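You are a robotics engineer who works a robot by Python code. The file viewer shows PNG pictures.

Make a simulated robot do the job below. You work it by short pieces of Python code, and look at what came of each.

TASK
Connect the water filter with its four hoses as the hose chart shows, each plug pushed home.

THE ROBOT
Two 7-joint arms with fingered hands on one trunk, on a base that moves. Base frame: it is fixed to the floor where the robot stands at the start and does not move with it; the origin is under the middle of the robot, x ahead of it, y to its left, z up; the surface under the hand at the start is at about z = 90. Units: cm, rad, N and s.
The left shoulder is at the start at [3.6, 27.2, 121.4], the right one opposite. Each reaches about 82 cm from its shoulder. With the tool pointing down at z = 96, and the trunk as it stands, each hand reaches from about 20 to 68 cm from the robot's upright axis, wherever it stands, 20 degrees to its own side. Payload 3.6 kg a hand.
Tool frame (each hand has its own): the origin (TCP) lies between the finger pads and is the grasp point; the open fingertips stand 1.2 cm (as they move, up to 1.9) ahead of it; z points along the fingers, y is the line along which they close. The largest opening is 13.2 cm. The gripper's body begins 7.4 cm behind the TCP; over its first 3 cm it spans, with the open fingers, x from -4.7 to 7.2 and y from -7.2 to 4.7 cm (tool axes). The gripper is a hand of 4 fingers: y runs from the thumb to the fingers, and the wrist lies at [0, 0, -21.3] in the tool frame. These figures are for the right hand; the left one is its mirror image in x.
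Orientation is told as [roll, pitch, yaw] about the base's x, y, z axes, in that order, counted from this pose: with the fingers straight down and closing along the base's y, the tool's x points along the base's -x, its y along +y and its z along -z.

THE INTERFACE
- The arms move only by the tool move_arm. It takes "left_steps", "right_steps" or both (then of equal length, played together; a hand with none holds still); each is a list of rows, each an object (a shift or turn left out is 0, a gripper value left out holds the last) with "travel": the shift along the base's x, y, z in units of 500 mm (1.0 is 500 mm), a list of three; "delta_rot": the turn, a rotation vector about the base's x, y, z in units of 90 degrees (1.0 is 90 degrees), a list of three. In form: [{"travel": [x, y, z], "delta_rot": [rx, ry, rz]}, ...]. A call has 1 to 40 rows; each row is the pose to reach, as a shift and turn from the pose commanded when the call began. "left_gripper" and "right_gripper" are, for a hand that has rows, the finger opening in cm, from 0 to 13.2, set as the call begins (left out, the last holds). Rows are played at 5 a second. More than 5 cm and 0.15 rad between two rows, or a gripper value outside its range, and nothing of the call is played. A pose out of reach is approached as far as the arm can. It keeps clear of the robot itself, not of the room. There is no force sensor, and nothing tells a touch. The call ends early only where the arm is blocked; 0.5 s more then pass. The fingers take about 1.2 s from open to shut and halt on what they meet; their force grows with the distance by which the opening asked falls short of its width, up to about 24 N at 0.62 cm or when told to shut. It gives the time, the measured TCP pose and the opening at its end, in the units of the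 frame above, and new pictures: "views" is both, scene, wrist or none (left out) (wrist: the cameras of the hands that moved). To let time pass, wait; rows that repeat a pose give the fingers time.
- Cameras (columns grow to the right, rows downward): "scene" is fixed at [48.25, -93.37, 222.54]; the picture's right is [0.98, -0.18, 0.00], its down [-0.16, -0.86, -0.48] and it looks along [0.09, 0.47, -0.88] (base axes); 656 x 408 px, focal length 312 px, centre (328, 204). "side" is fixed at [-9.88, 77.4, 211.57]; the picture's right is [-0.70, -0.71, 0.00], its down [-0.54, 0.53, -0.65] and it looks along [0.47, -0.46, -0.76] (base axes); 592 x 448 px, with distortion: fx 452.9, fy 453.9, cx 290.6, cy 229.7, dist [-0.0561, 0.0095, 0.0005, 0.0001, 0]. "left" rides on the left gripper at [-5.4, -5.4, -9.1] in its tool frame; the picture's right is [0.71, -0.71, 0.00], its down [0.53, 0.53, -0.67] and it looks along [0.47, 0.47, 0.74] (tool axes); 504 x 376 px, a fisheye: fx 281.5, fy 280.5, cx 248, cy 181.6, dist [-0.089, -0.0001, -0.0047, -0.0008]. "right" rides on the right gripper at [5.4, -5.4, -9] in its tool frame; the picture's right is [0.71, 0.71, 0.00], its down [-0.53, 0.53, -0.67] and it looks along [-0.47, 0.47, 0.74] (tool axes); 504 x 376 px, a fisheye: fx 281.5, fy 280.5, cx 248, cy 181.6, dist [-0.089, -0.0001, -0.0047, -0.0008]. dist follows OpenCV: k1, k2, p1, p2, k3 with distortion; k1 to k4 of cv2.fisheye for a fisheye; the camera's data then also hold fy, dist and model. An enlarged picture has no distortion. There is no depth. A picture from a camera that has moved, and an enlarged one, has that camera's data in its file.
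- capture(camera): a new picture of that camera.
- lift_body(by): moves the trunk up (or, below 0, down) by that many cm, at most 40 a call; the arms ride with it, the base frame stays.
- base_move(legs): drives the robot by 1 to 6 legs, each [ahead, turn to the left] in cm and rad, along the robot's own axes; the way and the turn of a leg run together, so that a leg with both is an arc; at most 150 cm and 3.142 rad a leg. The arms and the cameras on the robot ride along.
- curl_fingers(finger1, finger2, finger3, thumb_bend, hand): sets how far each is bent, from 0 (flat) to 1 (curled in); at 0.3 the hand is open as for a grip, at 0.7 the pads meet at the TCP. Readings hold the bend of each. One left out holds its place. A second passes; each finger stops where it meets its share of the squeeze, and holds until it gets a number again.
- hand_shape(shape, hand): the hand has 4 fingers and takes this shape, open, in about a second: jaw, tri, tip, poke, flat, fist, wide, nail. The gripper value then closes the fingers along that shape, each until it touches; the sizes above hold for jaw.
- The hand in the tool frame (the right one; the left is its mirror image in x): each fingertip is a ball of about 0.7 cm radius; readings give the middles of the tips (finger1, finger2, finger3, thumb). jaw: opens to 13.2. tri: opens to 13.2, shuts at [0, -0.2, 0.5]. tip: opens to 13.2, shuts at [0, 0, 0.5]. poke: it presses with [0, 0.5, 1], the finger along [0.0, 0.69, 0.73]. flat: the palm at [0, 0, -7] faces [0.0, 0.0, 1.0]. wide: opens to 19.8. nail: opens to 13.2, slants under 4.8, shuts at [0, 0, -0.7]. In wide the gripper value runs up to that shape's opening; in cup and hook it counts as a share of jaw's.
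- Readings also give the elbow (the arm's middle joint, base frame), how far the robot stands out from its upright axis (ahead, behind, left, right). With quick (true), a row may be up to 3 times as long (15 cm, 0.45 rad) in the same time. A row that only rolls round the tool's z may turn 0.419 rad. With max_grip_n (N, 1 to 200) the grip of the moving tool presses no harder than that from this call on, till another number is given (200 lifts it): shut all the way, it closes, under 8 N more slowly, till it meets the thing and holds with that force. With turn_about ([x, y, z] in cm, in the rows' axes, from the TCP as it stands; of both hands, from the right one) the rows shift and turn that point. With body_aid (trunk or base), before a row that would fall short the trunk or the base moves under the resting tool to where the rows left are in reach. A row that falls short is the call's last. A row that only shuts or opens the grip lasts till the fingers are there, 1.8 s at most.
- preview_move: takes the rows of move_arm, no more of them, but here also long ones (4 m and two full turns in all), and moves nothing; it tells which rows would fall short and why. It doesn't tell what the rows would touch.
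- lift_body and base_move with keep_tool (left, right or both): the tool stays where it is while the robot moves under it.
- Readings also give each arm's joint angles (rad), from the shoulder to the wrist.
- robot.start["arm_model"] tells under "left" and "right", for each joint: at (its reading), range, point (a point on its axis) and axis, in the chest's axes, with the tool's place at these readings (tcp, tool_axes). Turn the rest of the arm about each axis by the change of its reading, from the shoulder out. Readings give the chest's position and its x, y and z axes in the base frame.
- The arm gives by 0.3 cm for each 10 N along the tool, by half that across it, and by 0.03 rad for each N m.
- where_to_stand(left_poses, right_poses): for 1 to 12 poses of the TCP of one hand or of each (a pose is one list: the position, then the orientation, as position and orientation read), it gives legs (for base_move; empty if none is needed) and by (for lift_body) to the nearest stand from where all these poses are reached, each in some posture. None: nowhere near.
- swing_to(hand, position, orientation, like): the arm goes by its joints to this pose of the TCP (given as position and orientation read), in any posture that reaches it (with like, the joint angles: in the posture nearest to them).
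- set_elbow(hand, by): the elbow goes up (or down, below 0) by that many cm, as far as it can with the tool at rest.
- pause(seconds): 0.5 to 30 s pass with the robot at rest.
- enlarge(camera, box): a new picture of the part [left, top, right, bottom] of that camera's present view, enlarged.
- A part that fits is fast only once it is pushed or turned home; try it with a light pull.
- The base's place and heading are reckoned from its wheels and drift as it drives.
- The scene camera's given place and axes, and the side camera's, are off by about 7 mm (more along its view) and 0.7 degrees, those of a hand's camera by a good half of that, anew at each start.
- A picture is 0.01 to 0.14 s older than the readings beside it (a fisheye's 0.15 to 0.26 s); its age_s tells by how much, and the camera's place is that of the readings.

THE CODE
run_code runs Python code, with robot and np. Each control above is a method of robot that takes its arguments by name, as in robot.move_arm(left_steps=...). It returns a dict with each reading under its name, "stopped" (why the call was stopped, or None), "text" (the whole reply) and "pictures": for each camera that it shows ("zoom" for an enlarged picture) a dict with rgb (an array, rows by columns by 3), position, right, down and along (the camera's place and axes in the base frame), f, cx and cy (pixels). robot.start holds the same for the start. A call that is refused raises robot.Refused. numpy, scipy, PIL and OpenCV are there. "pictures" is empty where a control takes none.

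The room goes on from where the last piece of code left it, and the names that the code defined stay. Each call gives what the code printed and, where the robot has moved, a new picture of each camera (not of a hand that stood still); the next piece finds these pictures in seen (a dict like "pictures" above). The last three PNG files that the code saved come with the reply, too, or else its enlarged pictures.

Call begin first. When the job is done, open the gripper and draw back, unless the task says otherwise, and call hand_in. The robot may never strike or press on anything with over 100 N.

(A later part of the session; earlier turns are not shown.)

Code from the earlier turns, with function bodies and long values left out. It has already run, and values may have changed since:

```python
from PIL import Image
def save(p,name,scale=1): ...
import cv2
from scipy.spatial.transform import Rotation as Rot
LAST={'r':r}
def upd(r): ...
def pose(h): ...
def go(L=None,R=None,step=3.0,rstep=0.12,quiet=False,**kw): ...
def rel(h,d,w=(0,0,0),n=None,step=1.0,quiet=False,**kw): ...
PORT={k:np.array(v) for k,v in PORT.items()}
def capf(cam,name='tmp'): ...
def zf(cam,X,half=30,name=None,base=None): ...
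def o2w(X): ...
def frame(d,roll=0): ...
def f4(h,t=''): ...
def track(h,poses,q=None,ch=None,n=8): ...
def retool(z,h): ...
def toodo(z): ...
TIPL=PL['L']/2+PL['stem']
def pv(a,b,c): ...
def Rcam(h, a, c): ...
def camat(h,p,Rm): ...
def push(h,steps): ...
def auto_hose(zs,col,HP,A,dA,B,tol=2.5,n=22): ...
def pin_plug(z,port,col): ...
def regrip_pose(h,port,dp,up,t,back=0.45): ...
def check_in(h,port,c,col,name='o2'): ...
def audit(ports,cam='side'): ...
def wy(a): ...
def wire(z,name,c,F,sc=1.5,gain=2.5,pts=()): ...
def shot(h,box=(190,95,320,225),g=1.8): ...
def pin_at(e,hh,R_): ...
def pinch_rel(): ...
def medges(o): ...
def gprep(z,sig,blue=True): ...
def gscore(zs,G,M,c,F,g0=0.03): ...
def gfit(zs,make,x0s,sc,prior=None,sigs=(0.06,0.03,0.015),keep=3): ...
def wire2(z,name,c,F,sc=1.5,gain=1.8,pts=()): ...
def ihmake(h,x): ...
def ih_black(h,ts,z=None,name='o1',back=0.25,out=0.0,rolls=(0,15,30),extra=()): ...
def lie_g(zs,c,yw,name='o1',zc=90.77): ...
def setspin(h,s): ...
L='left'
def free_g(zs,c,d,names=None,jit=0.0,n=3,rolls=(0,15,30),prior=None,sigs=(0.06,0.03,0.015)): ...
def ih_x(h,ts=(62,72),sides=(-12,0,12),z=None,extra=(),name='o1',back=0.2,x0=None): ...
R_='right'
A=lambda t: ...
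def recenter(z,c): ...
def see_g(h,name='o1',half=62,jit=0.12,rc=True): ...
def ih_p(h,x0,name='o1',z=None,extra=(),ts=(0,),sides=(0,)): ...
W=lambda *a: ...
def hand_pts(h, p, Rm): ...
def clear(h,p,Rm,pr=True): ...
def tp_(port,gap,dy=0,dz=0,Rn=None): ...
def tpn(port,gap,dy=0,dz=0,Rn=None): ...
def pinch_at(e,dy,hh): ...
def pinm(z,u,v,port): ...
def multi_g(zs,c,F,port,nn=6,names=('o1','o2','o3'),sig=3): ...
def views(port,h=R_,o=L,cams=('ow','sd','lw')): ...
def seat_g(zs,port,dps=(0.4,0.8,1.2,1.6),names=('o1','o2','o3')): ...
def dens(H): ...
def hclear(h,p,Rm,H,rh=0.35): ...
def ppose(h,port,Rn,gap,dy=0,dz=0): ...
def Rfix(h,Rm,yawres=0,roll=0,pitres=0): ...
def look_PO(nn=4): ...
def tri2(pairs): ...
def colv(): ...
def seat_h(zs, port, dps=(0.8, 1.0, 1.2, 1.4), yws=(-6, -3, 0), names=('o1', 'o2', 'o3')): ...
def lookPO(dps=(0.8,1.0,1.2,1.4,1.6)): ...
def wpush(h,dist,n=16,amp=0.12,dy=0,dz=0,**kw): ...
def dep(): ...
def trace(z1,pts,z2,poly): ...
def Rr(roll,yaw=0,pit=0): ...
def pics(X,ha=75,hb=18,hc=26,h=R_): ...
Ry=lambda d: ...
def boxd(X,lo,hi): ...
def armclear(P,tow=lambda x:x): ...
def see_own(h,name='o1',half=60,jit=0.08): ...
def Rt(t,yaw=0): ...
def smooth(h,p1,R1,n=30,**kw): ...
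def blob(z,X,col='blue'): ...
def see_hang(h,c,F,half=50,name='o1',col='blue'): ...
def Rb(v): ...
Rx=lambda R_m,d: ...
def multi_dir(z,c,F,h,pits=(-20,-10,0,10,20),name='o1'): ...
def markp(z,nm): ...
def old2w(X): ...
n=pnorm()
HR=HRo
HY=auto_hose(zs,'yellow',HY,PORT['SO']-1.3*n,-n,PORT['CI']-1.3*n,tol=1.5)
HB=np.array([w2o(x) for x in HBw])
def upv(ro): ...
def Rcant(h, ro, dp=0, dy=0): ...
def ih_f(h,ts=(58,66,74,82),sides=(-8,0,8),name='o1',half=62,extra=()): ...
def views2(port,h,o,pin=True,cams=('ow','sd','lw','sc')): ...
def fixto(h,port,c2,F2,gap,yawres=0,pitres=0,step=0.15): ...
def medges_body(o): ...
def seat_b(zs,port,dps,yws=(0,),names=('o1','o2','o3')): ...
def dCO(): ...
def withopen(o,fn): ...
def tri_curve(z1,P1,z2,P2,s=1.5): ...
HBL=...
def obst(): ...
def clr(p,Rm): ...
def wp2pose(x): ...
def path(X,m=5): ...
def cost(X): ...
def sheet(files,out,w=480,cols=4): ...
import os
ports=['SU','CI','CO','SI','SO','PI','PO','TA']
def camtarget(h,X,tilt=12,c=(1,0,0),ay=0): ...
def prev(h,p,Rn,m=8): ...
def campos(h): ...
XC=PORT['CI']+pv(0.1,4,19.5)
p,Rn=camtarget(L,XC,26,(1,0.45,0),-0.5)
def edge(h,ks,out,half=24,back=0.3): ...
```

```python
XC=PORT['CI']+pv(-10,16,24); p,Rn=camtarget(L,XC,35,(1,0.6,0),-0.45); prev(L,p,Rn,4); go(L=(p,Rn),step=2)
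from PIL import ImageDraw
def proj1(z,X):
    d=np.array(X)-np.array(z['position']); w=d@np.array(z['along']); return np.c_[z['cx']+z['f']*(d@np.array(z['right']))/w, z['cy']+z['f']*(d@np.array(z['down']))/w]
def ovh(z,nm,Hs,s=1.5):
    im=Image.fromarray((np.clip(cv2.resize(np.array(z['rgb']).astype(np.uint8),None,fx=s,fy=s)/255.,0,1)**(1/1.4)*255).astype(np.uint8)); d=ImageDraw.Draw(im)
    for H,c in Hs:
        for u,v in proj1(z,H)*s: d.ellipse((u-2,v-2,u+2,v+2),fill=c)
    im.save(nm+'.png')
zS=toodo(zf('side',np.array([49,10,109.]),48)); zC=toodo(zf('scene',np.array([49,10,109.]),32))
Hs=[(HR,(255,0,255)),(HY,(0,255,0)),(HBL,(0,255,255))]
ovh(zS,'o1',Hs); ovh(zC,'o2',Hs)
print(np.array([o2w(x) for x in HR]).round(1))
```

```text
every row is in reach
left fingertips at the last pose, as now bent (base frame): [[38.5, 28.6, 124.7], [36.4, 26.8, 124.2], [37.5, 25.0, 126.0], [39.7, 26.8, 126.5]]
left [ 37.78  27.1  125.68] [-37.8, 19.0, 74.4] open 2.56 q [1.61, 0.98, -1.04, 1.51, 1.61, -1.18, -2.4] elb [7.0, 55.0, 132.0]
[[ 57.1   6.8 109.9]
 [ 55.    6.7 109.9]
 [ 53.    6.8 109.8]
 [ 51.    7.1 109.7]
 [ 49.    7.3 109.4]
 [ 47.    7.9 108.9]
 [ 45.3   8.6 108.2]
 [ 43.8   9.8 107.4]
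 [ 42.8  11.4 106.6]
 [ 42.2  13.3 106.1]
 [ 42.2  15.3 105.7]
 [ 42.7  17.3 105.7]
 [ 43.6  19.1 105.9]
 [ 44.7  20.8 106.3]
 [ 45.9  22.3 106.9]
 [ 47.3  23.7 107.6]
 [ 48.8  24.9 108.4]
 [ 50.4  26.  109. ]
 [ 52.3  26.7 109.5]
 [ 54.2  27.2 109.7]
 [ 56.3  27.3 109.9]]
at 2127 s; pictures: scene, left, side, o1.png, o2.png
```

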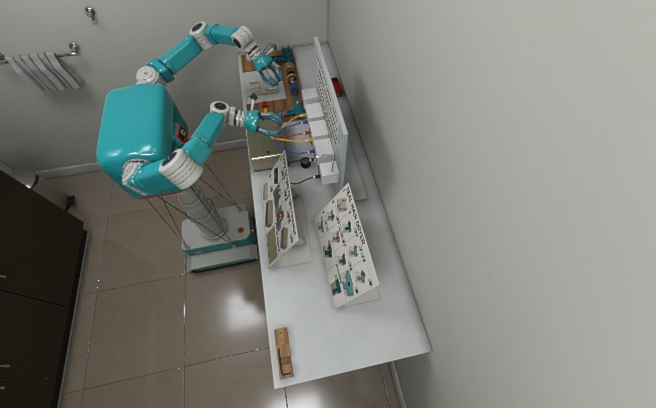

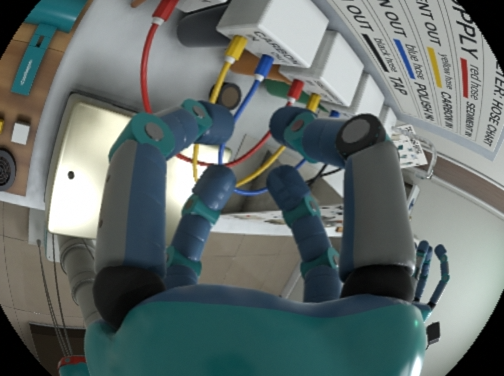

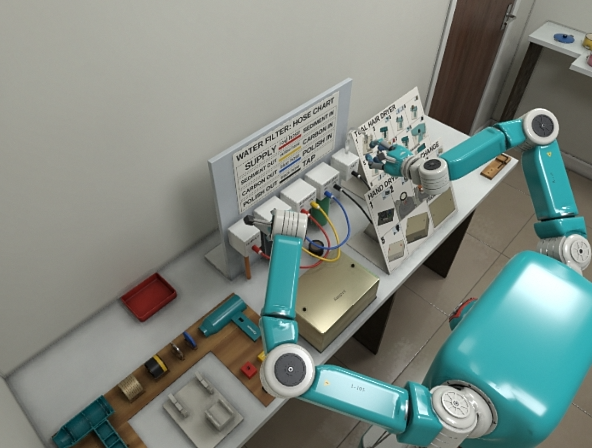

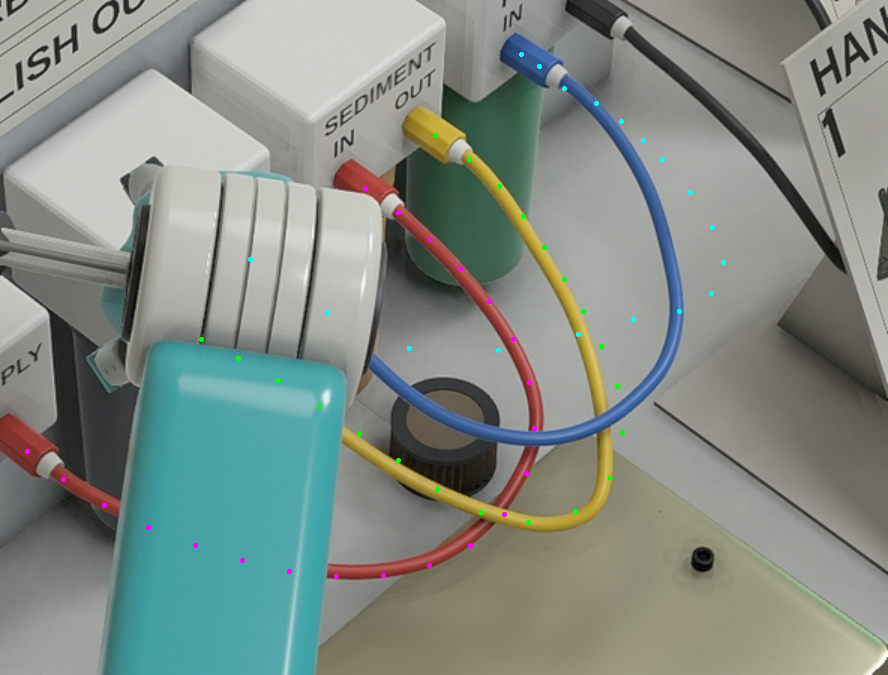

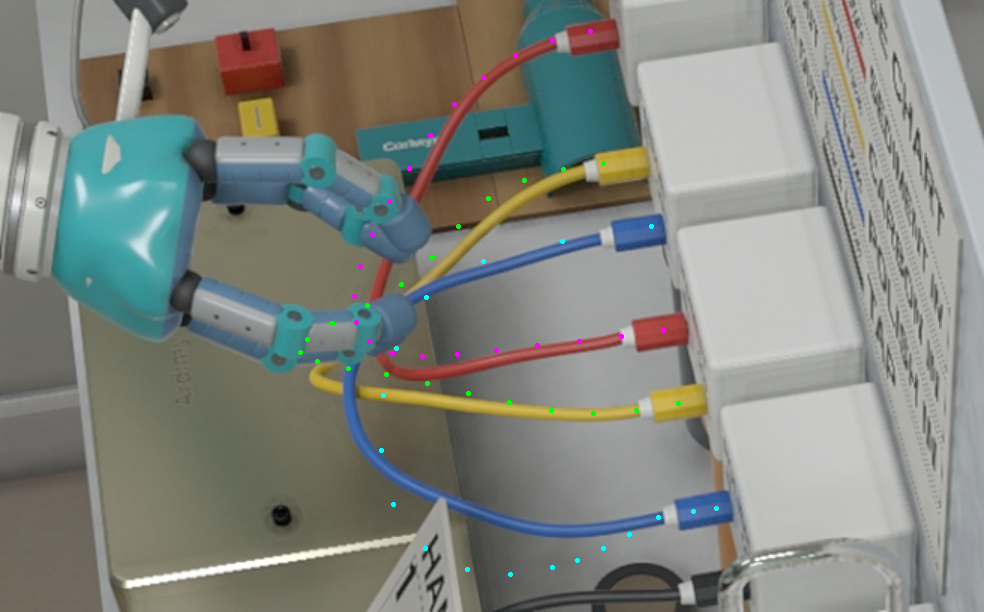

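```python
from scipy.optimize import least_squares
def resamp(H,m):
    t=np.r_[0,np.cumsum(np.linalg.norm(np.diff(H,axis=0),axis=1))]; tt=np.linspace(0,t[-1],m); return np.array([np.interp(tt,t,H[:,i]) for i in range(H.shape[1])]).T
def fith(ka,kb,H0,obs):
    A=np.array([PORT[ka]-s*n for s in (0.8,2.0,3.3)]); B=np.array([PORT[kb]-s*n for s in (3.3,2.0,0.8)])
    M=resamp(H0,23)[2:-2]
    def full(x): return np.vstack([A,x.reshape(-1,3),B])
    def res(x):
        H=full(x); r=[]; G=H[1:-1]; G=np.vstack([A[2]+2*n,H[2:-2],B[0]+2*n])
        r.append(np.diff(G,3,axis=0).ravel()*2.0); r.append(np.diff(np.linalg.norm(np.diff(G,axis=0),axis=1))*3)
        for z,P in obs:
            U=proj1(z,H)*1.5; a=U[:-1]; d=U[1:]-a
            for q in P:
                t=np.clip(((q-a)*d).sum(1)/(d*d).sum(1),0,1); r.append([np.linalg.norm(a+d*t[:,None]-q,axis=1).min()/12])
        return np.concatenate(r)
    s=least_squares(res,M.ravel(),max_nfev=60); H=full(s.x); print(ka,kb,'cost %.2f'%s.cost,'len %.1f'%np.linalg.norm(np.diff(H,axis=0),axis=1).sum()); return H
A_=np.array
HBL2=fith('PI','CO',HBL,[(zS,A_([(575,82),(610,120),(645,185),(668,250),(678,310),(665,365),(630,405),(590,430),(540,440),(490,433),(440,413),(400,385),(375,362)])),(zC,A_([(662,516),(620,526),(570,531),(520,526),(470,512),(420,492),(380,465),(355,430),(349,390),(420,296),(460,280),(520,262),(570,246),(598,238)]))])
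HY2=fith('SO','CI',HY,[(zS,A_([(480,165),(520,212),(560,280),(588,350),(603,420),(604,480),(588,513),(545,525),(490,513),(440,491),(390,463),(350,436)])),(zC,A_([(630,411),(560,413),(490,408),(420,400),(360,392),(322,386),(314,376),(420,288),(470,238),(520,198),(575,175)]))])
HR2=fith('SI','SU',HR,[(zS,A_([(410,220),(460,268),(505,330),(530,385),(536,425),(522,478),(480,530),(430,561),(380,571),(335,571),(110,506),(70,480)])),(zC,A_([(615,339),(540,351),(470,368),(420,376),(392,368),(376,300),(385,265),(420,190),(455,120),(500,70),(545,47)]))])
Hs=[(HR2,(255,0,255)),(HY2,(0,255,0)),(HBL2,(0,255,255))]
ovh(zS,'o1',Hs); ovh(zC,'o2',Hs)
for H in (HBL2,HY2,HR2): print(np.array([o2w(x) for x in H]).round(1).tolist())
```

```text
PI CO cost 0.96 len 41.8
SO CI cost 1.85 len 41.9
SI SU cost 0.63 len 42.1
[[57.9, -4.4, 110.0], [56.7, -4.4, 110.0], [55.4, -4.5, 110.0], [53.5, -4.4, 109.8], [51.6, -4.1, 109.4], [49.8, -3.5, 109.1], [48.1, -2.6, 108.8], [46.6, -1.6, 108.5], [45.1, -0.5, 108.3], [43.8, 0.8, 108.2], [42.7, 2.3, 108.1], [41.9, 3.9, 108.1], [41.5, 5.6, 108.0], [41.5, 7.3, 108.0], [42.0, 9.0, 108.0], [42.9, 10.4, 108.0], [44.1, 11.6, 108.1], [45.7, 12.4, 108.2], [47.4, 12.9, 108.5], [49.2, 13.1, 108.9], [51.1, 13.2, 109.3], [53.0, 13.3, 109.7], [54.9, 13.3, 110.0], [56.2, 13.4, 110.0], [57.4, 13.4, 110.0]]
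[[57.7, 2.2, 110.0], [56.5, 2.2, 110.0], [55.2, 2.1, 110.0], [53.2, 2.3, 109.9], [51.2, 2.8, 109.7], [49.3, 3.5, 109.5], [47.5, 4.3, 109.2], [45.7, 5.1, 108.9], [44.0, 6.0, 108.4], [42.5, 7.0, 107.9], [41.2, 7.9, 107.3], [40.3, 9.1, 106.6], [40.0, 10.3, 106.0], [40.4, 11.6, 105.5], [41.4, 12.6, 105.4], [42.8, 13.5, 105.6], [44.4, 14.2, 106.0], [46.0, 15.0, 106.7], [47.6, 15.7, 107.5], [49.3, 16.4, 108.3], [51.0, 17.1, 109.1], [52.9, 17.6, 109.6], [54.8, 17.9, 110.0], [56.1, 18.0, 110.0], [57.3, 18.0, 110.0]]
[[57.6, 6.8, 110.0], [56.4, 6.8, 110.0], [55.1, 6.7, 110.0], [53.1, 6.8, 109.8], [51.2, 6.9, 109.5], [49.4, 7.0, 109.0], [47.7, 7.4, 108.3], [46.1, 7.9, 107.6], [44.8, 8.7, 106.8], [43.8, 9.9, 106.1], [43.1, 11.4, 105.4], [42.9, 13.0, 104.9], [43.0, 14.8, 104.7], [43.4, 16.5, 104.7], [44.1, 18.2, 104.9], [45.0, 19.7, 105.3], [45.9, 21.2, 105.9], [47.0, 22.6, 106.7], [48.2, 23.9, 107.5], [49.5, 25.1, 108.3], [51.0, 26.1, 109.0], [52.7, 26.8, 109.6], [54.5, 27.3, 110.0], [55.8, 27.3, 110.0], [57.0, 27.3, 110.0]]
at 2127 s; pictures: o1.png, o2.png
```

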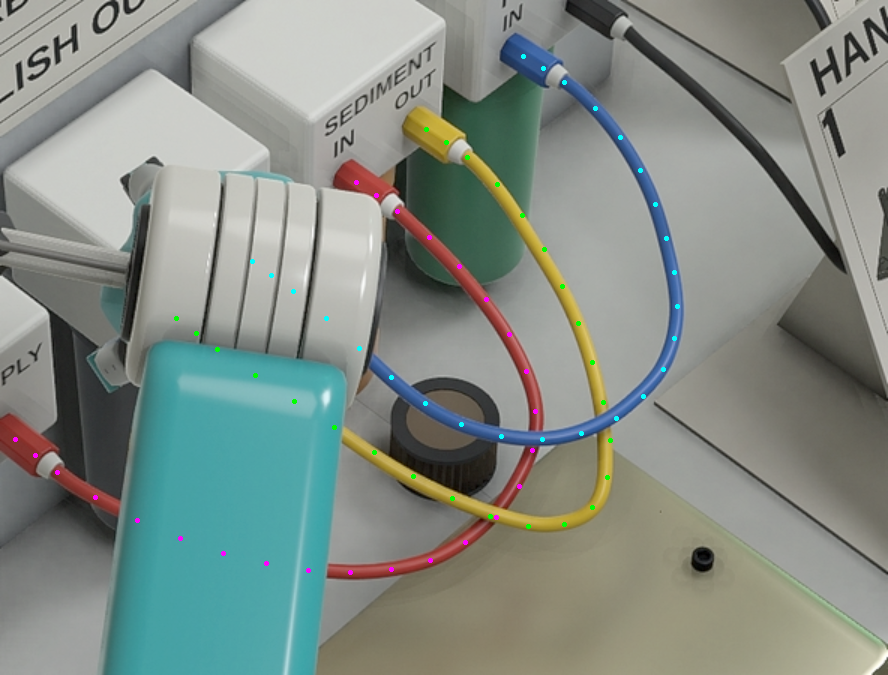

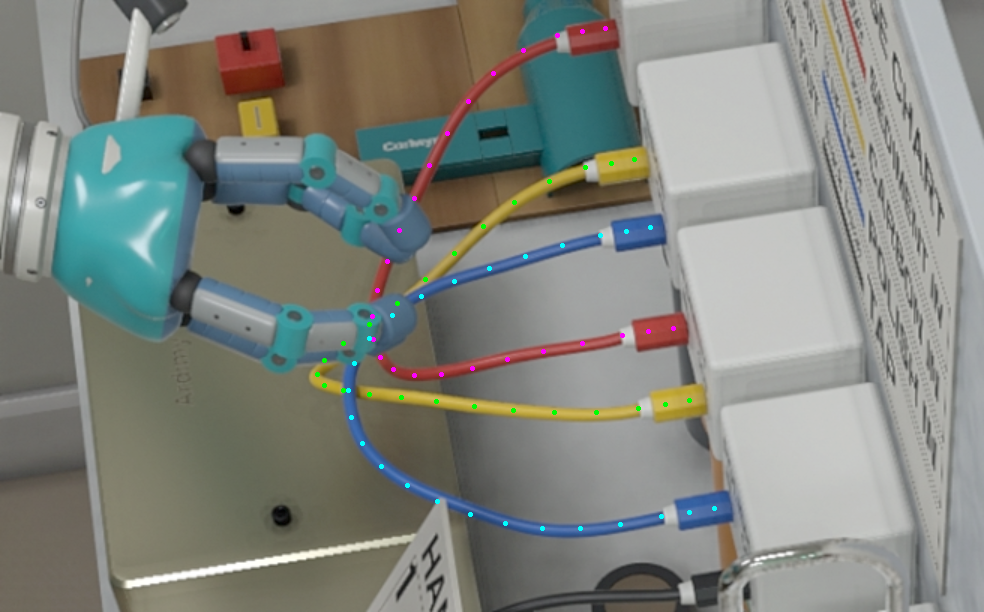

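```python
HY,HR,HBL=HY2,HR2,HBL2
def obst():
    O=[]
    for H in (HR,HY,HBL,HB):
        D=dens(H); rr=np.full(len(D),0.35)
        for k in PORT: rr=np.where(np.linalg.norm(D-(PORT[k]-1.2*n),axis=1)<1.0,0.8,np.where((np.linalg.norm(D-(PORT[k]-2.7*n),axis=1)<0.55)&(rr<0.5),0.55,rr))
        O.append((D,rr))
    return O
OB=obst()
def handm(h,o):
    old=LAST['r'][h+'_fingertips']; r_=o/2+0.7
    LAST['r'][h+'_fingertips']=[[r_,0,.5],[0,r_,.5],[-r_,0,.5],[0,-r_,.5]]
    try: S=hand_pts(h,np.zeros(3),np.eye(3))
    finally: LAST['r'][h+'_fingertips']=old
    return np.array([c for c,r in S]),np.array([r for c,r in S])
def clr2(M,p,Rm):
    HC,HRr=M; C=p+HC@Rm.T; out=[(np.linalg.norm(C[:,None]-D[None],axis=2)-HRr[:,None]-rr[None]).min() for D,rr in OB]
    l=C-PORT['SI']; out.append((np.hypot(np.maximum(0,-l@n),np.maximum(0,l[:,2]-5.04))-HRr).min())
    return np.array(out)
Rn0=Rot.from_euler('z',np.arctan2(n[1],n[0])).as_matrix()
def Rg(h,tilt,lean,side=0,k90=0):
    t=np.radians(tilt); Rb=Rcam(h,(np.sin(t),0,-np.cos(t)),(np.cos(t),0,np.sin(t)))
    Rs=Rot.from_rotvec(np.array([np.cos(t),0,np.sin(t)])*np.radians(side)).as_matrix()
    return Rn0@Rot.from_euler('x',lean,degrees=True).as_matrix()@Rs@Rb@Rot.from_euler('z',90*k90,degrees=True).as_matrix()
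def gpose(port,Rn,back=1.8): return PORT[port]-back*n-Rn@np.array([0,0,0.45])
for port in ('SI','CI'):
  for tilt in (50,56,62,68):
    for lean in (-30,-15,0,15,30):
        Rn=Rg(R_,tilt,lean); p=gpose(port,Rn); print(port,tilt,lean,clr2(handm(R_,2.8),p,Rn).round(2)[[0,1,2,4]])
```

```text
SI 50 -30 [ 0.2   1.06  1.46 -0.04]
SI 50 -15 [ 0.2   0.35  2.45 -0.04]
SI 50 0 [ 0.2  -0.13  2.45 -0.04]
SI 50 15 [ 0.2  -0.29  2.76 -0.04]
SI 50 30 [ 0.2  -0.65  3.14 -0.04]
SI 56 -30 [0.27 0.59 1.55 0.08]
SI 56 -15 [ 0.27 -0.02  2.52  0.08]
SI 56 0 [ 0.27 -0.15  2.4   0.08]
SI 56 15 [ 0.27 -0.38  2.5   0.08]
SI 56 30 [ 0.27 -0.62  2.92  0.08]
SI 62 -30 [0.32 0.15 1.59 0.21]
SI 62 -15 [ 0.32 -0.25  2.63  0.21]
SI 62 0 [ 0.32 -0.28  2.41  0.21]
SI 62 15 [ 0.32 -0.46  2.3   0.21]
SI 62 30 [ 0.32 -0.8   2.55  0.21]
SI 68 -30 [ 0.36 -0.25  1.66  0.35]
SI 68 -15 [ 0.36 -0.34  2.47  0.35]
SI 68 0 [ 0.36 -0.47  2.49  0.35]
SI 68 15 [ 0.36 -0.66  2.15  0.35]
SI 68 30 [ 0.36 -1.    2.2   0.35]
CI 50 -30 [ 3.04  0.22  1.19 -0.05]
CI 50 -15 [ 3.5   0.22  1.04 -0.05]
CI 50 0 [ 3.82  0.22  0.59 -0.05]
CI 50 15 [ 4.25  0.22  0.56 -0.05]
CI 50 30 [ 4.84  0.22  0.22 -0.05]
CI 56 -30 [2.87 0.27 1.12 0.07]
CI 56 -15 [3.33 0.27 0.69 0.07]
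CI 56 0 [3.66 0.27 0.49 0.07]
CI 56 15 [3.94 0.27 0.63 0.07]
CI 56 30 [4.43 0.27 0.21 0.07]
CI 62 -30 [2.6  0.32 0.81 0.2 ]
CI 62 -15 [3.08 0.32 0.41 0.2 ]
CI 62 0 [3.42 0.32 0.53 0.2 ]
CI 62 15 [3.69 0.32 0.79 0.2 ]
CI 62 30 [4.06 0.11 0.23 0.2 ]
CI 68 -30 [2.12 0.36 0.39 0.34]
CI 68 -15 [2.76 0.36 0.23 0.34]
CI 68 0 [3.1  0.36 0.6  0.34]
CI 68 15 [3.41 0.15 0.91 0.34]
CI 68 30 [ 3.74 -0.25  0.29  0.34]
at 2127 s; pictures: none, as the robot has not moved
```

```python
M28=handm(R_,2.8); M08=handm(R_,0.8)
for tilt in (56,62):
  for lean in (-45,-35,-25):
    for side in (-10,0,10):
        Rn=Rg(R_,tilt,lean,side); p=gpose('SI',Rn,1.85); print(tilt,lean,side,Rn[:,2].round(2),clr2(M28,p,Rn).round(2)[[0,1,2,4]],clr2(M08,p,Rn).round(2)[[1,2,4]])
```

```text
56 -45 -10 [ 0.83 -0.49 -0.27] [ 0.15  1.26 -0.21 -0.08] [1.8  0.03 0.41]
56 -45 0 [ 0.84 -0.37 -0.4 ] [0.27 1.09 0.33 0.13] [1.56 0.69 0.52]
56 -45 10 [ 0.82 -0.24 -0.51] [ 0.15  0.96  1.06 -0.08] [1.36 1.36 0.41]
56 -35 -10 [ 0.83 -0.44 -0.35] [ 0.15  1.17  0.38 -0.08] [1.48 0.41 0.41]
56 -35 0 [ 0.84 -0.3  -0.46] [0.27 0.83 1.14 0.13] [1.12 1.39 0.52]
56 -35 10 [ 0.82 -0.15 -0.55] [ 0.15  0.56  1.86 -0.08] [0.81 2.11 0.41]
56 -25 -10 [ 0.83 -0.37 -0.43] [ 0.15  0.83  1.07 -0.08] [1.19 1.07 0.41]
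56 -25 0 [ 0.84 -0.21 -0.51] [0.27 0.36 1.94 0.13] [0.71 2.17 0.52]
56 -25 10 [ 0.82 -0.05 -0.57] [ 0.15 -0.04  2.5  -0.08] [0.28 2.86 0.41]
62 -45 -10 [ 0.88 -0.43 -0.2 ] [ 0.22  1.03 -0.1   0.03] [1.34 0.11 0.47]
62 -45 0 [ 0.89 -0.31 -0.33] [0.32 0.87 0.48 0.26] [1.11 0.85 0.59]
62 -45 10 [ 0.87 -0.18 -0.45] [-0.13  0.73  1.23  0.03] [0.95 1.53 0.47]
62 -35 -10 [ 0.88 -0.38 -0.28] [0.22 0.69 0.48 0.03] [1.06 0.49 0.47]
62 -35 0 [ 0.89 -0.25 -0.38] [0.32 0.37 1.19 0.26] [0.69 1.45 0.59]
62 -35 10 [ 0.87 -0.1  -0.48] [0.02 0.15 1.98 0.03] [0.39 2.2  0.47]
62 -25 -10 [ 0.88 -0.33 -0.35] [0.22 0.44 0.8  0.03] [0.84 0.8  0.47]
62 -25 0 [ 0.89 -0.17 -0.43] [ 0.32 -0.06  2.01  0.26] [0.35 2.2  0.59]
62 -25 10 [ 0.87 -0.01 -0.49] [ 0.19 -0.43  2.54  0.03] [-0.09  2.94  0.47]
at 2127 s; pictures: none, as the robot has not moved
```

```python
def planpath(port,Rn,M,back=1.85,X0=None,seed=0,ztop=8,its=500):
    pg=gpose(port,Rn,back); rng=np.random.default_rng(seed); u=Rn@np.array([1,-1,0])/np.sqrt(2); ul=np.array([u@pv(*e) for e in np.eye(3)])
    X=np.array([[-1.3,0,0]+0.5*ul,[-2,0,0]+2*ul,[-2,0,0]+4.5*ul,[-3,3,ztop]]) if X0 is None else X0
    def cost(X):
        Y=np.vstack([np.zeros(3),X]); P=[Y[i]+(Y[i+1]-Y[i])*t for i in range(len(X)) for t in np.arange(1,6)/5]
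        c=np.array([clr2(M,pg+pv(*x),Rn) for x in P]); return np.log(np.exp(-6*c).sum())/6+0.004*np.linalg.norm(np.diff(Y,axis=0),axis=1).sum(),c.min(0)
    cb,cm=cost(X); sg=0.4
    for it in range(its):
        Y=X+rng.normal(0,1,X.shape)*sg*(rng.random(X.shape)<0.35); Y[-1,2]=ztop; c,m=cost(Y)
        if c<cb: X,cb,cm=Y,c,m
        if it%100==99: sg*=0.7
    print(cm.round(2)); print(X.round(1)); return pg,X
RS=Rg(R_,57,-35); pgS,XS=planpath('SI',RS,handm(R_,3.0))
WS=[(pgS+pv(*x),RS) for x in XS[::-1]]+[(pgS,RS)]
_=track(R_,[(WS[0][0]+np.array([-2,-2,6]),RS)]+WS)
print('left at',o2w(pose(L)[0]).round(1),'cam',o2w(campos(L)).round(1),'right cam at top wp',o2w(WS[0][0]+RS@np.array([5.4,-5.4,-9])).round(1))
```

```text
[ 0.36  0.97  1.3  11.24  0.63]
[[-2.6  1.   1.1]
 [-1.7  3.   4.3]
 [-1.7  3.   4.5]
 [-2.3  3.3  8. ]]
right [ 43.    9.9 124.2] [ 2.05  0.31 -1.73  1.16 -2.08  1.4   0.25] err 0.0 margin 0.55 elbow [ 11.  -9. 138.] wrist [ 25.  16. 134.]
right [ 45.   11.9 118.2] [ 1.97  0.16 -1.81  0.99 -2.1   1.31  0.28] err 0.0 margin 0.54 elbow [ 12.  -6. 134.] wrist [ 27.  18. 128.]
right [ 45.6  11.6 114.6] [ 1.91  0.13 -1.85  0.97 -2.14  1.28  0.33] err 0.0 margin 0.52 elbow [ 12.  -5. 132.] wrist [ 28.  18. 124.]
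right [ 45.6  11.7 114.5] [ 1.91  0.13 -1.84  0.96 -2.14  1.28  0.32] err 0.0 margin 0.51 elbow [ 12.  -5. 132.] wrist [ 28.  18. 124.]
right [ 44.8   9.6 111.3] [ 1.88  0.19 -1.89  1.11 -2.19  1.29  0.44] err 0.0 margin 0.52 elbow [ 13.  -7. 131.] wrist [ 27.  16. 121.]
right [ 47.4   8.7 110.2] [ 1.82  0.16 -1.89  0.97 -2.21  1.22  0.37] err 0.0 margin 0.54 elbow [ 13.  -7. 129.] wrist [ 29.  15. 120.]
left at [ 46.5  25.3 125.7] cam [ 47.6  33.9 133.8] right cam at top wp [ 50.2  16.5 127.4]
at 2127 s; pictures: none, as the robot has not moved
```

```python
p,Rm=pose(L); prev(L,p+np.array([-8,18,0]),Rm,4); go(L=(p+np.array([-8,18,0]),Rm),step=2.5)
go(R=(WS[0][0]+np.array([-3,-3,9]),RS),step=2,right_gripper=3.0)
go(R=WS[0],step=1.5); go(R=WS[0],step=1.5,quiet=True)
f4(R_)
za,zb,zc=pics((55,6.8,110),70,20,24)
```

```text
every row is in reach
left fingertips at the last pose, as now bent (base frame): [[30.5, 46.6, 124.7], [28.4, 44.8, 124.2], [29.5, 43.0, 126.0], [31.7, 44.8, 126.5]]
left [ 29.84  44.88 125.53] [-37.9, 19.0, 74.4] open 2.56 q [1.38, 1.51, -0.91, 1.74, 1.92, -1.16, -2.72] elb [-6.0, 66.0, 132.0]
right [ 42.15   8.8  127.21] [-10.1, 62.7, 149.6] open 2.86 q [2.05, 0.37, -1.61, 1.21, -2.12, 1.49, 0.18] elb [12.0, -11.0, 139.0]
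right [ 45.13  12.13 118.06] [-10.3, 63.2, 149.9] open 2.86 q [1.91, 0.18, -1.68, 0.99, -2.22, 1.38, 0.23] elb [12.0, -7.0, 133.0]
 open 2.86 [0.61, 0.61, 0.61, 0.62] [[2.09, 0.05, 0.46], [0.0, 2.24, 0.49], [-2.16, 0.01, 0.6], [-0.03, -2.08, 0.63]]
at 2134 s; pictures: scene, right, left, side, o1.png, o2.png, o3.png
```

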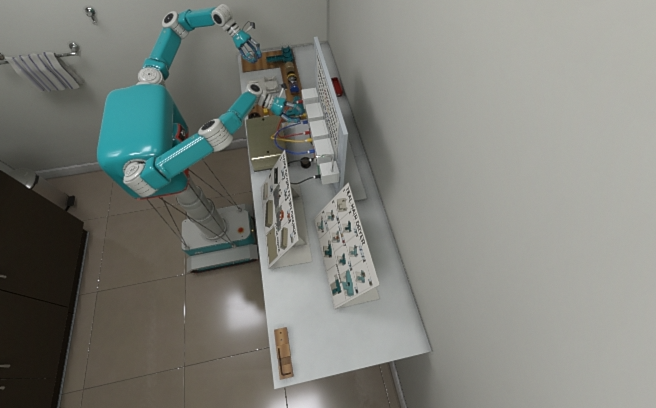

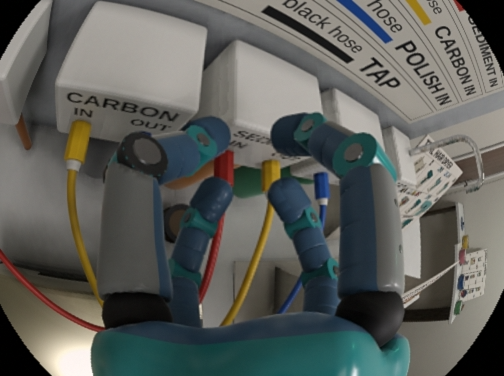

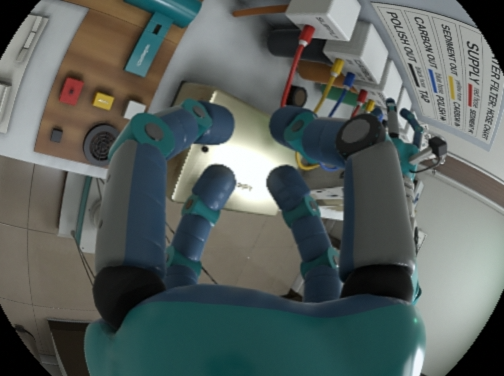

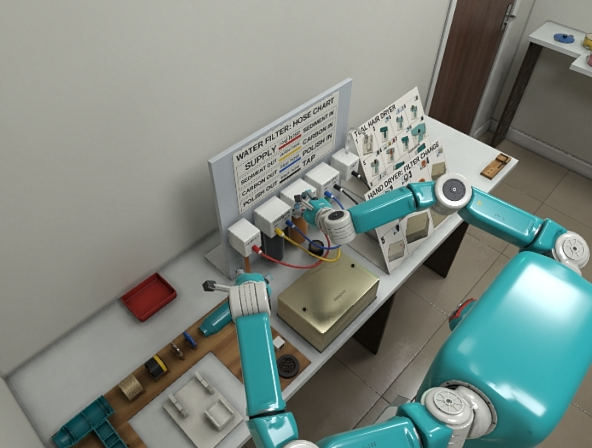

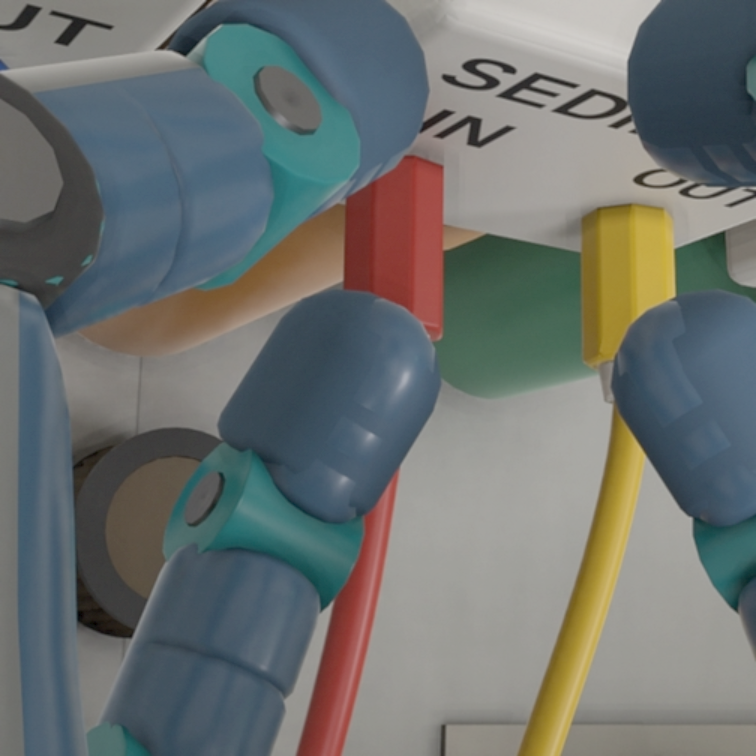

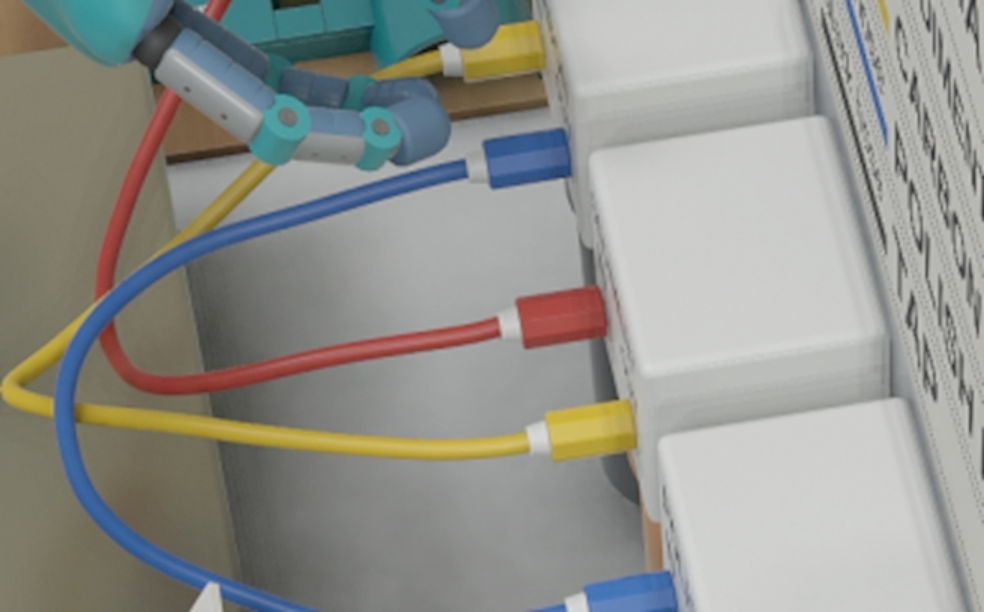

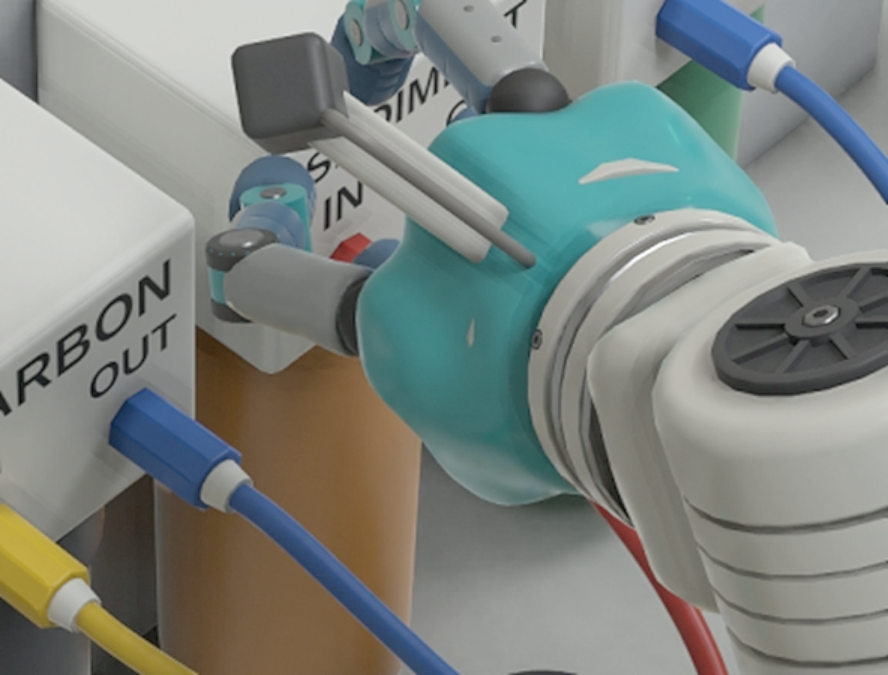

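```python
for w in WS[2:4]: go(R=w,step=0.6)
z=retool(zf(R_,PORT['SI']-2.5*n,70),R_)
c=PORT['SI']+(1.5-TIPL)*n; wire2(z,'o1',c,frame(n),pts=[PORT['SI']])
z2=toodo(zf('scene',o2w(PORT['SI']-5*n),16)); save(z2,'o2.png',1.5)
```

```text
right [ 45.52  11.58 114.51] [-10.2, 63.1, 149.5] open 2.86 q [1.85, 0.15, -1.72, 0.97, -2.26, 1.35, 0.28] elb [13.0, -6.0, 130.0]
right [ 45.05   9.65 111.23] [-10.4, 63.1, 149.8] open 2.86 q [1.81, 0.21, -1.75, 1.1, -2.31, 1.35, 0.38] elb [14.0, -9.0, 130.0]
at 2138 s; pictures: scene, right, side, o1.png, o2.png
```

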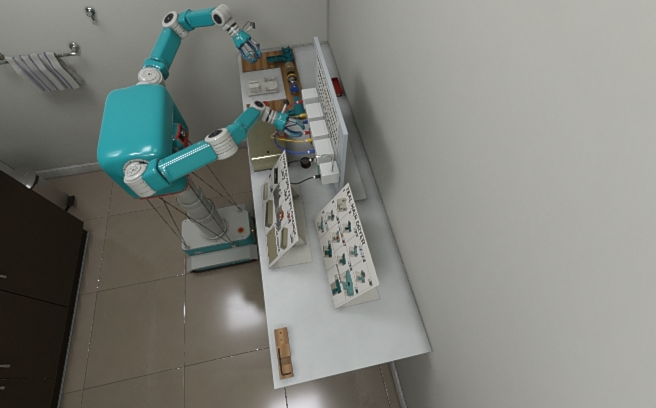

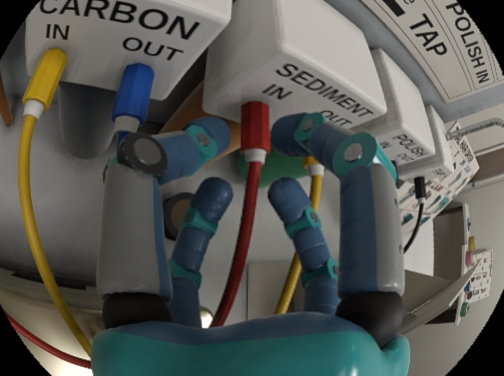

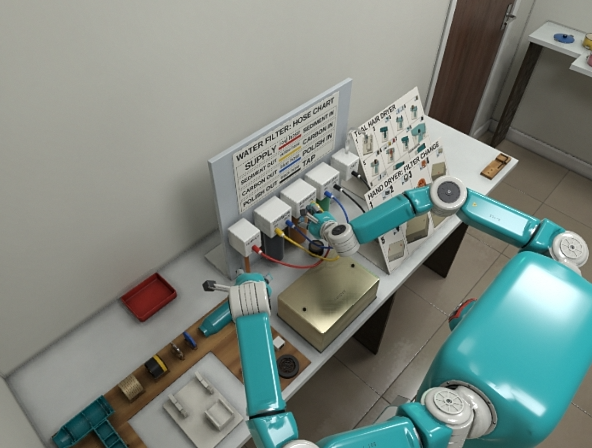

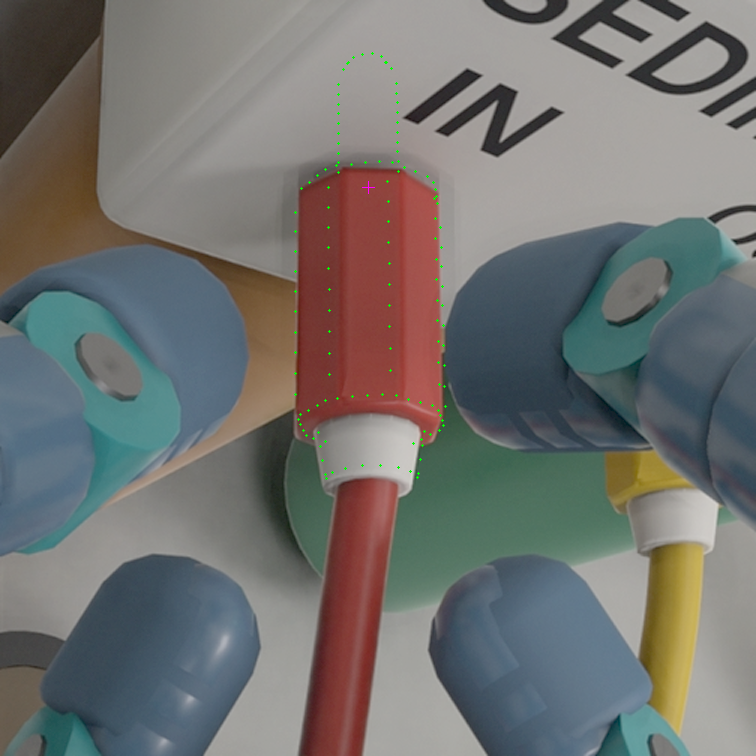

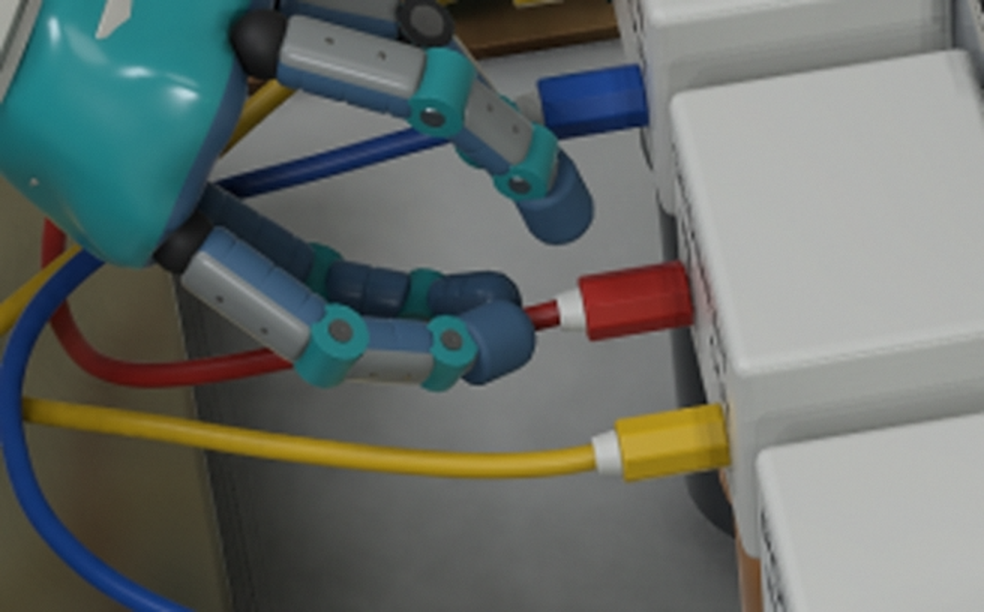

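```python
go(R=(pgS+pv(-1.3,0.2,0.35),RS),step=0.4); go(R=(pgS,RS),step=0.3)
p,Rm=pose(R_); print((p-pgS).round(2), [(Rm.T@(PORT['SI']-s*n-p)).round(2) for s in (1.85,)])
z=retool(zf(R_,PORT['SI']-2*n,70),R_)
wire2(z,'o1',c,frame(n),pts=[PORT['SI']])
z2=toodo(zf('scene',o2w(PORT['SI']-4*n),14)); save(z2,'o2.png',1.5)
z3=toodo(zf('side',o2w(PORT['SI']-4*n),18)); save(z3,'o3.png',1.5)
```

```text
right [ 45.98   8.81 110.5 ] [-10.1, 63.1, 149.5] open 2.86 q [1.79, 0.21, -1.76, 1.07, -2.31, 1.32, 0.36] elb [14.0, -9.0, 129.0]
right [ 47.35   8.76 110.13] [-10.1, 63.0, 150.1] open 2.87 q [1.77, 0.19, -1.77, 0.98, -2.32, 1.28, 0.32] elb [13.0, -8.0, 128.0]
[-0.04  0.08 -0.03] [array([0.06, 0.06, 0.5 ])]
at 2140 s; pictures: scene, right, side, o1.png, o2.png, o3.png
```

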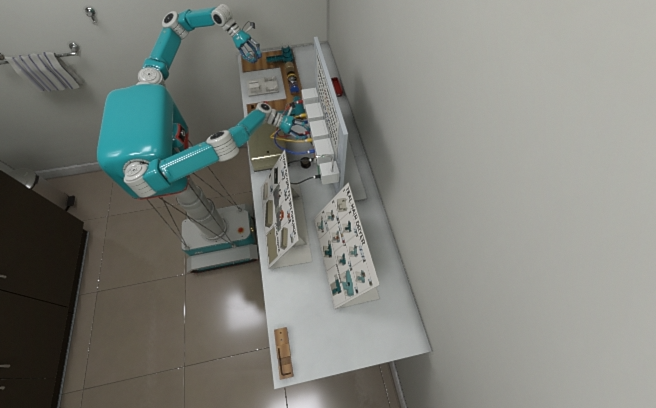

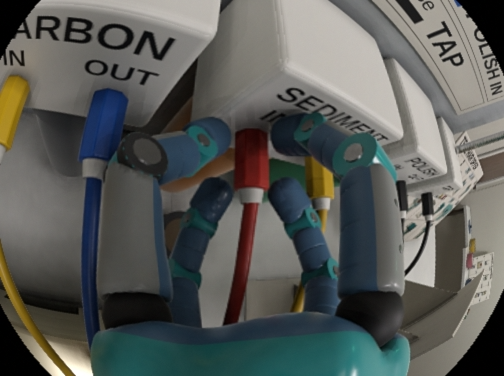

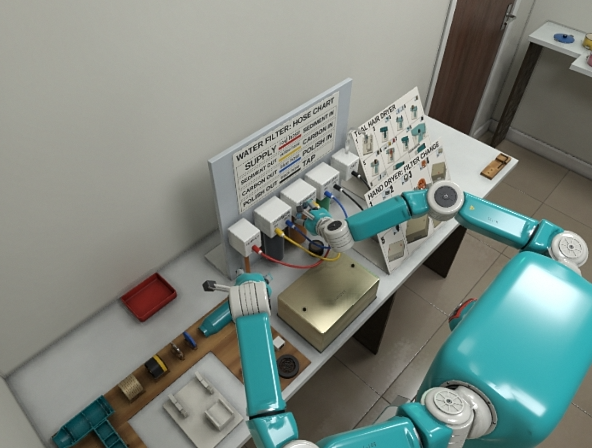

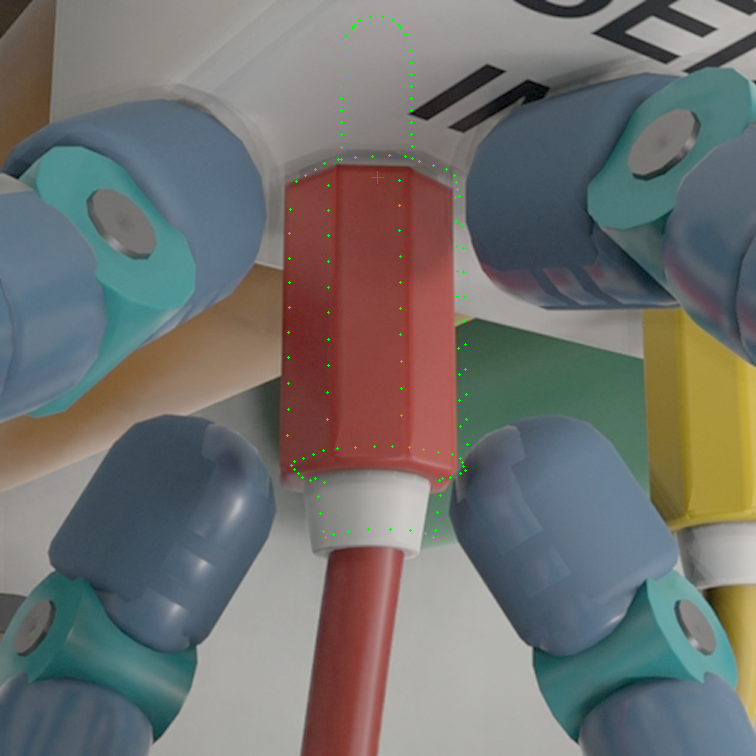

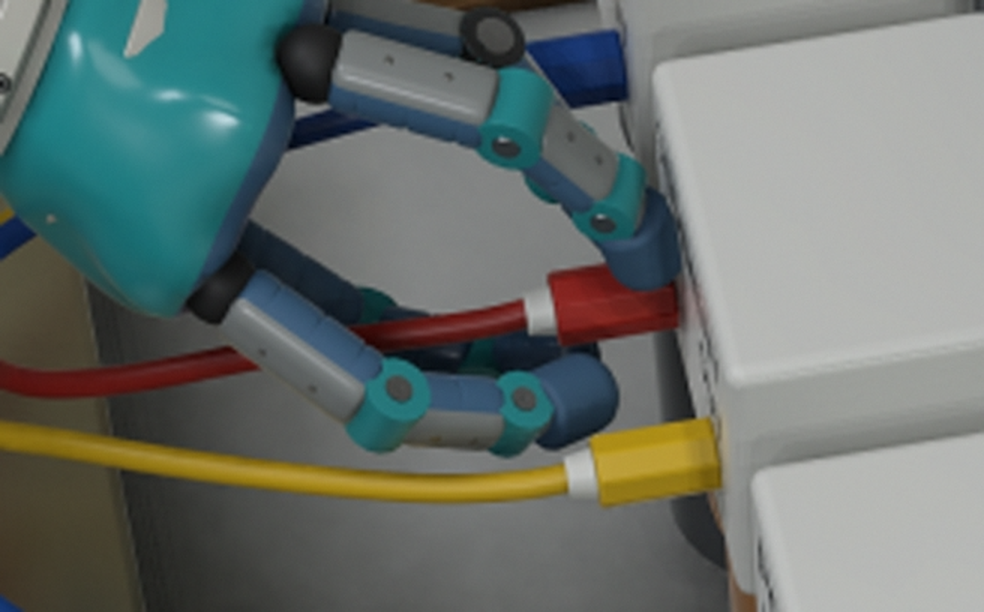

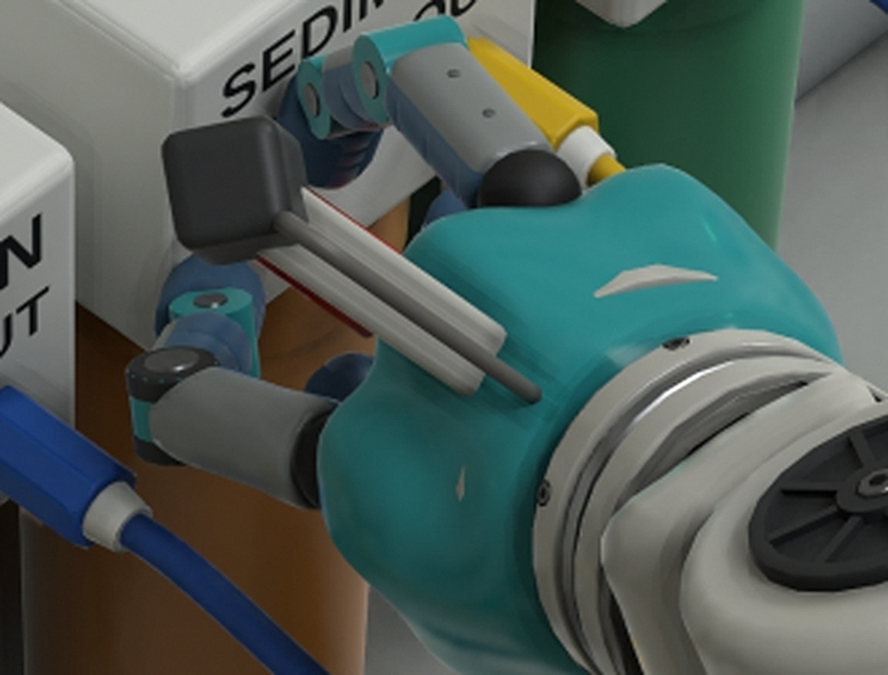

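```python
rel(R_,-0.1*n,n=2,quiet=True)
rel(R_,(0,0,0),n=4,right_gripper=0.5,quiet=True); f4(R_)
def collar(nm):
    z=toodo(zf('scene',o2w(PORT['SI']-2*n),7)); save(z,nm+'.png',1.5); return z
z0=collar('o1'); PS0=pose(R_)[0].copy()
wpush(R_,0.8,n=12,amp=0.08)
z1=collar('o2')
z=retool(zf(R_,PORT['SI']-2*n,70),R_); save(z,'o3.png',1.5)
```

```text
open 1.66 [0.66, 0.68, 0.68, 0.65] [[1.34, 0.02, 0.5], [0.04, 1.18, 0.45], [-1.09, -0.05, 0.43], [0.03, -1.21, 0.4]]
stopped None cmd 0.8 moved [ 0.26 -0.03  0.08]
 open 1.78 [0.67, 0.68, 0.68, 0.65] [[1.44, 0.04, 0.44], [0.04, 1.18, 0.45], [-1.09, -0.05, 0.43], [-0.04, -1.24, 0.31]]
at 2145 s; pictures: scene, right, side, o1.png, o2.png, o3.png
```

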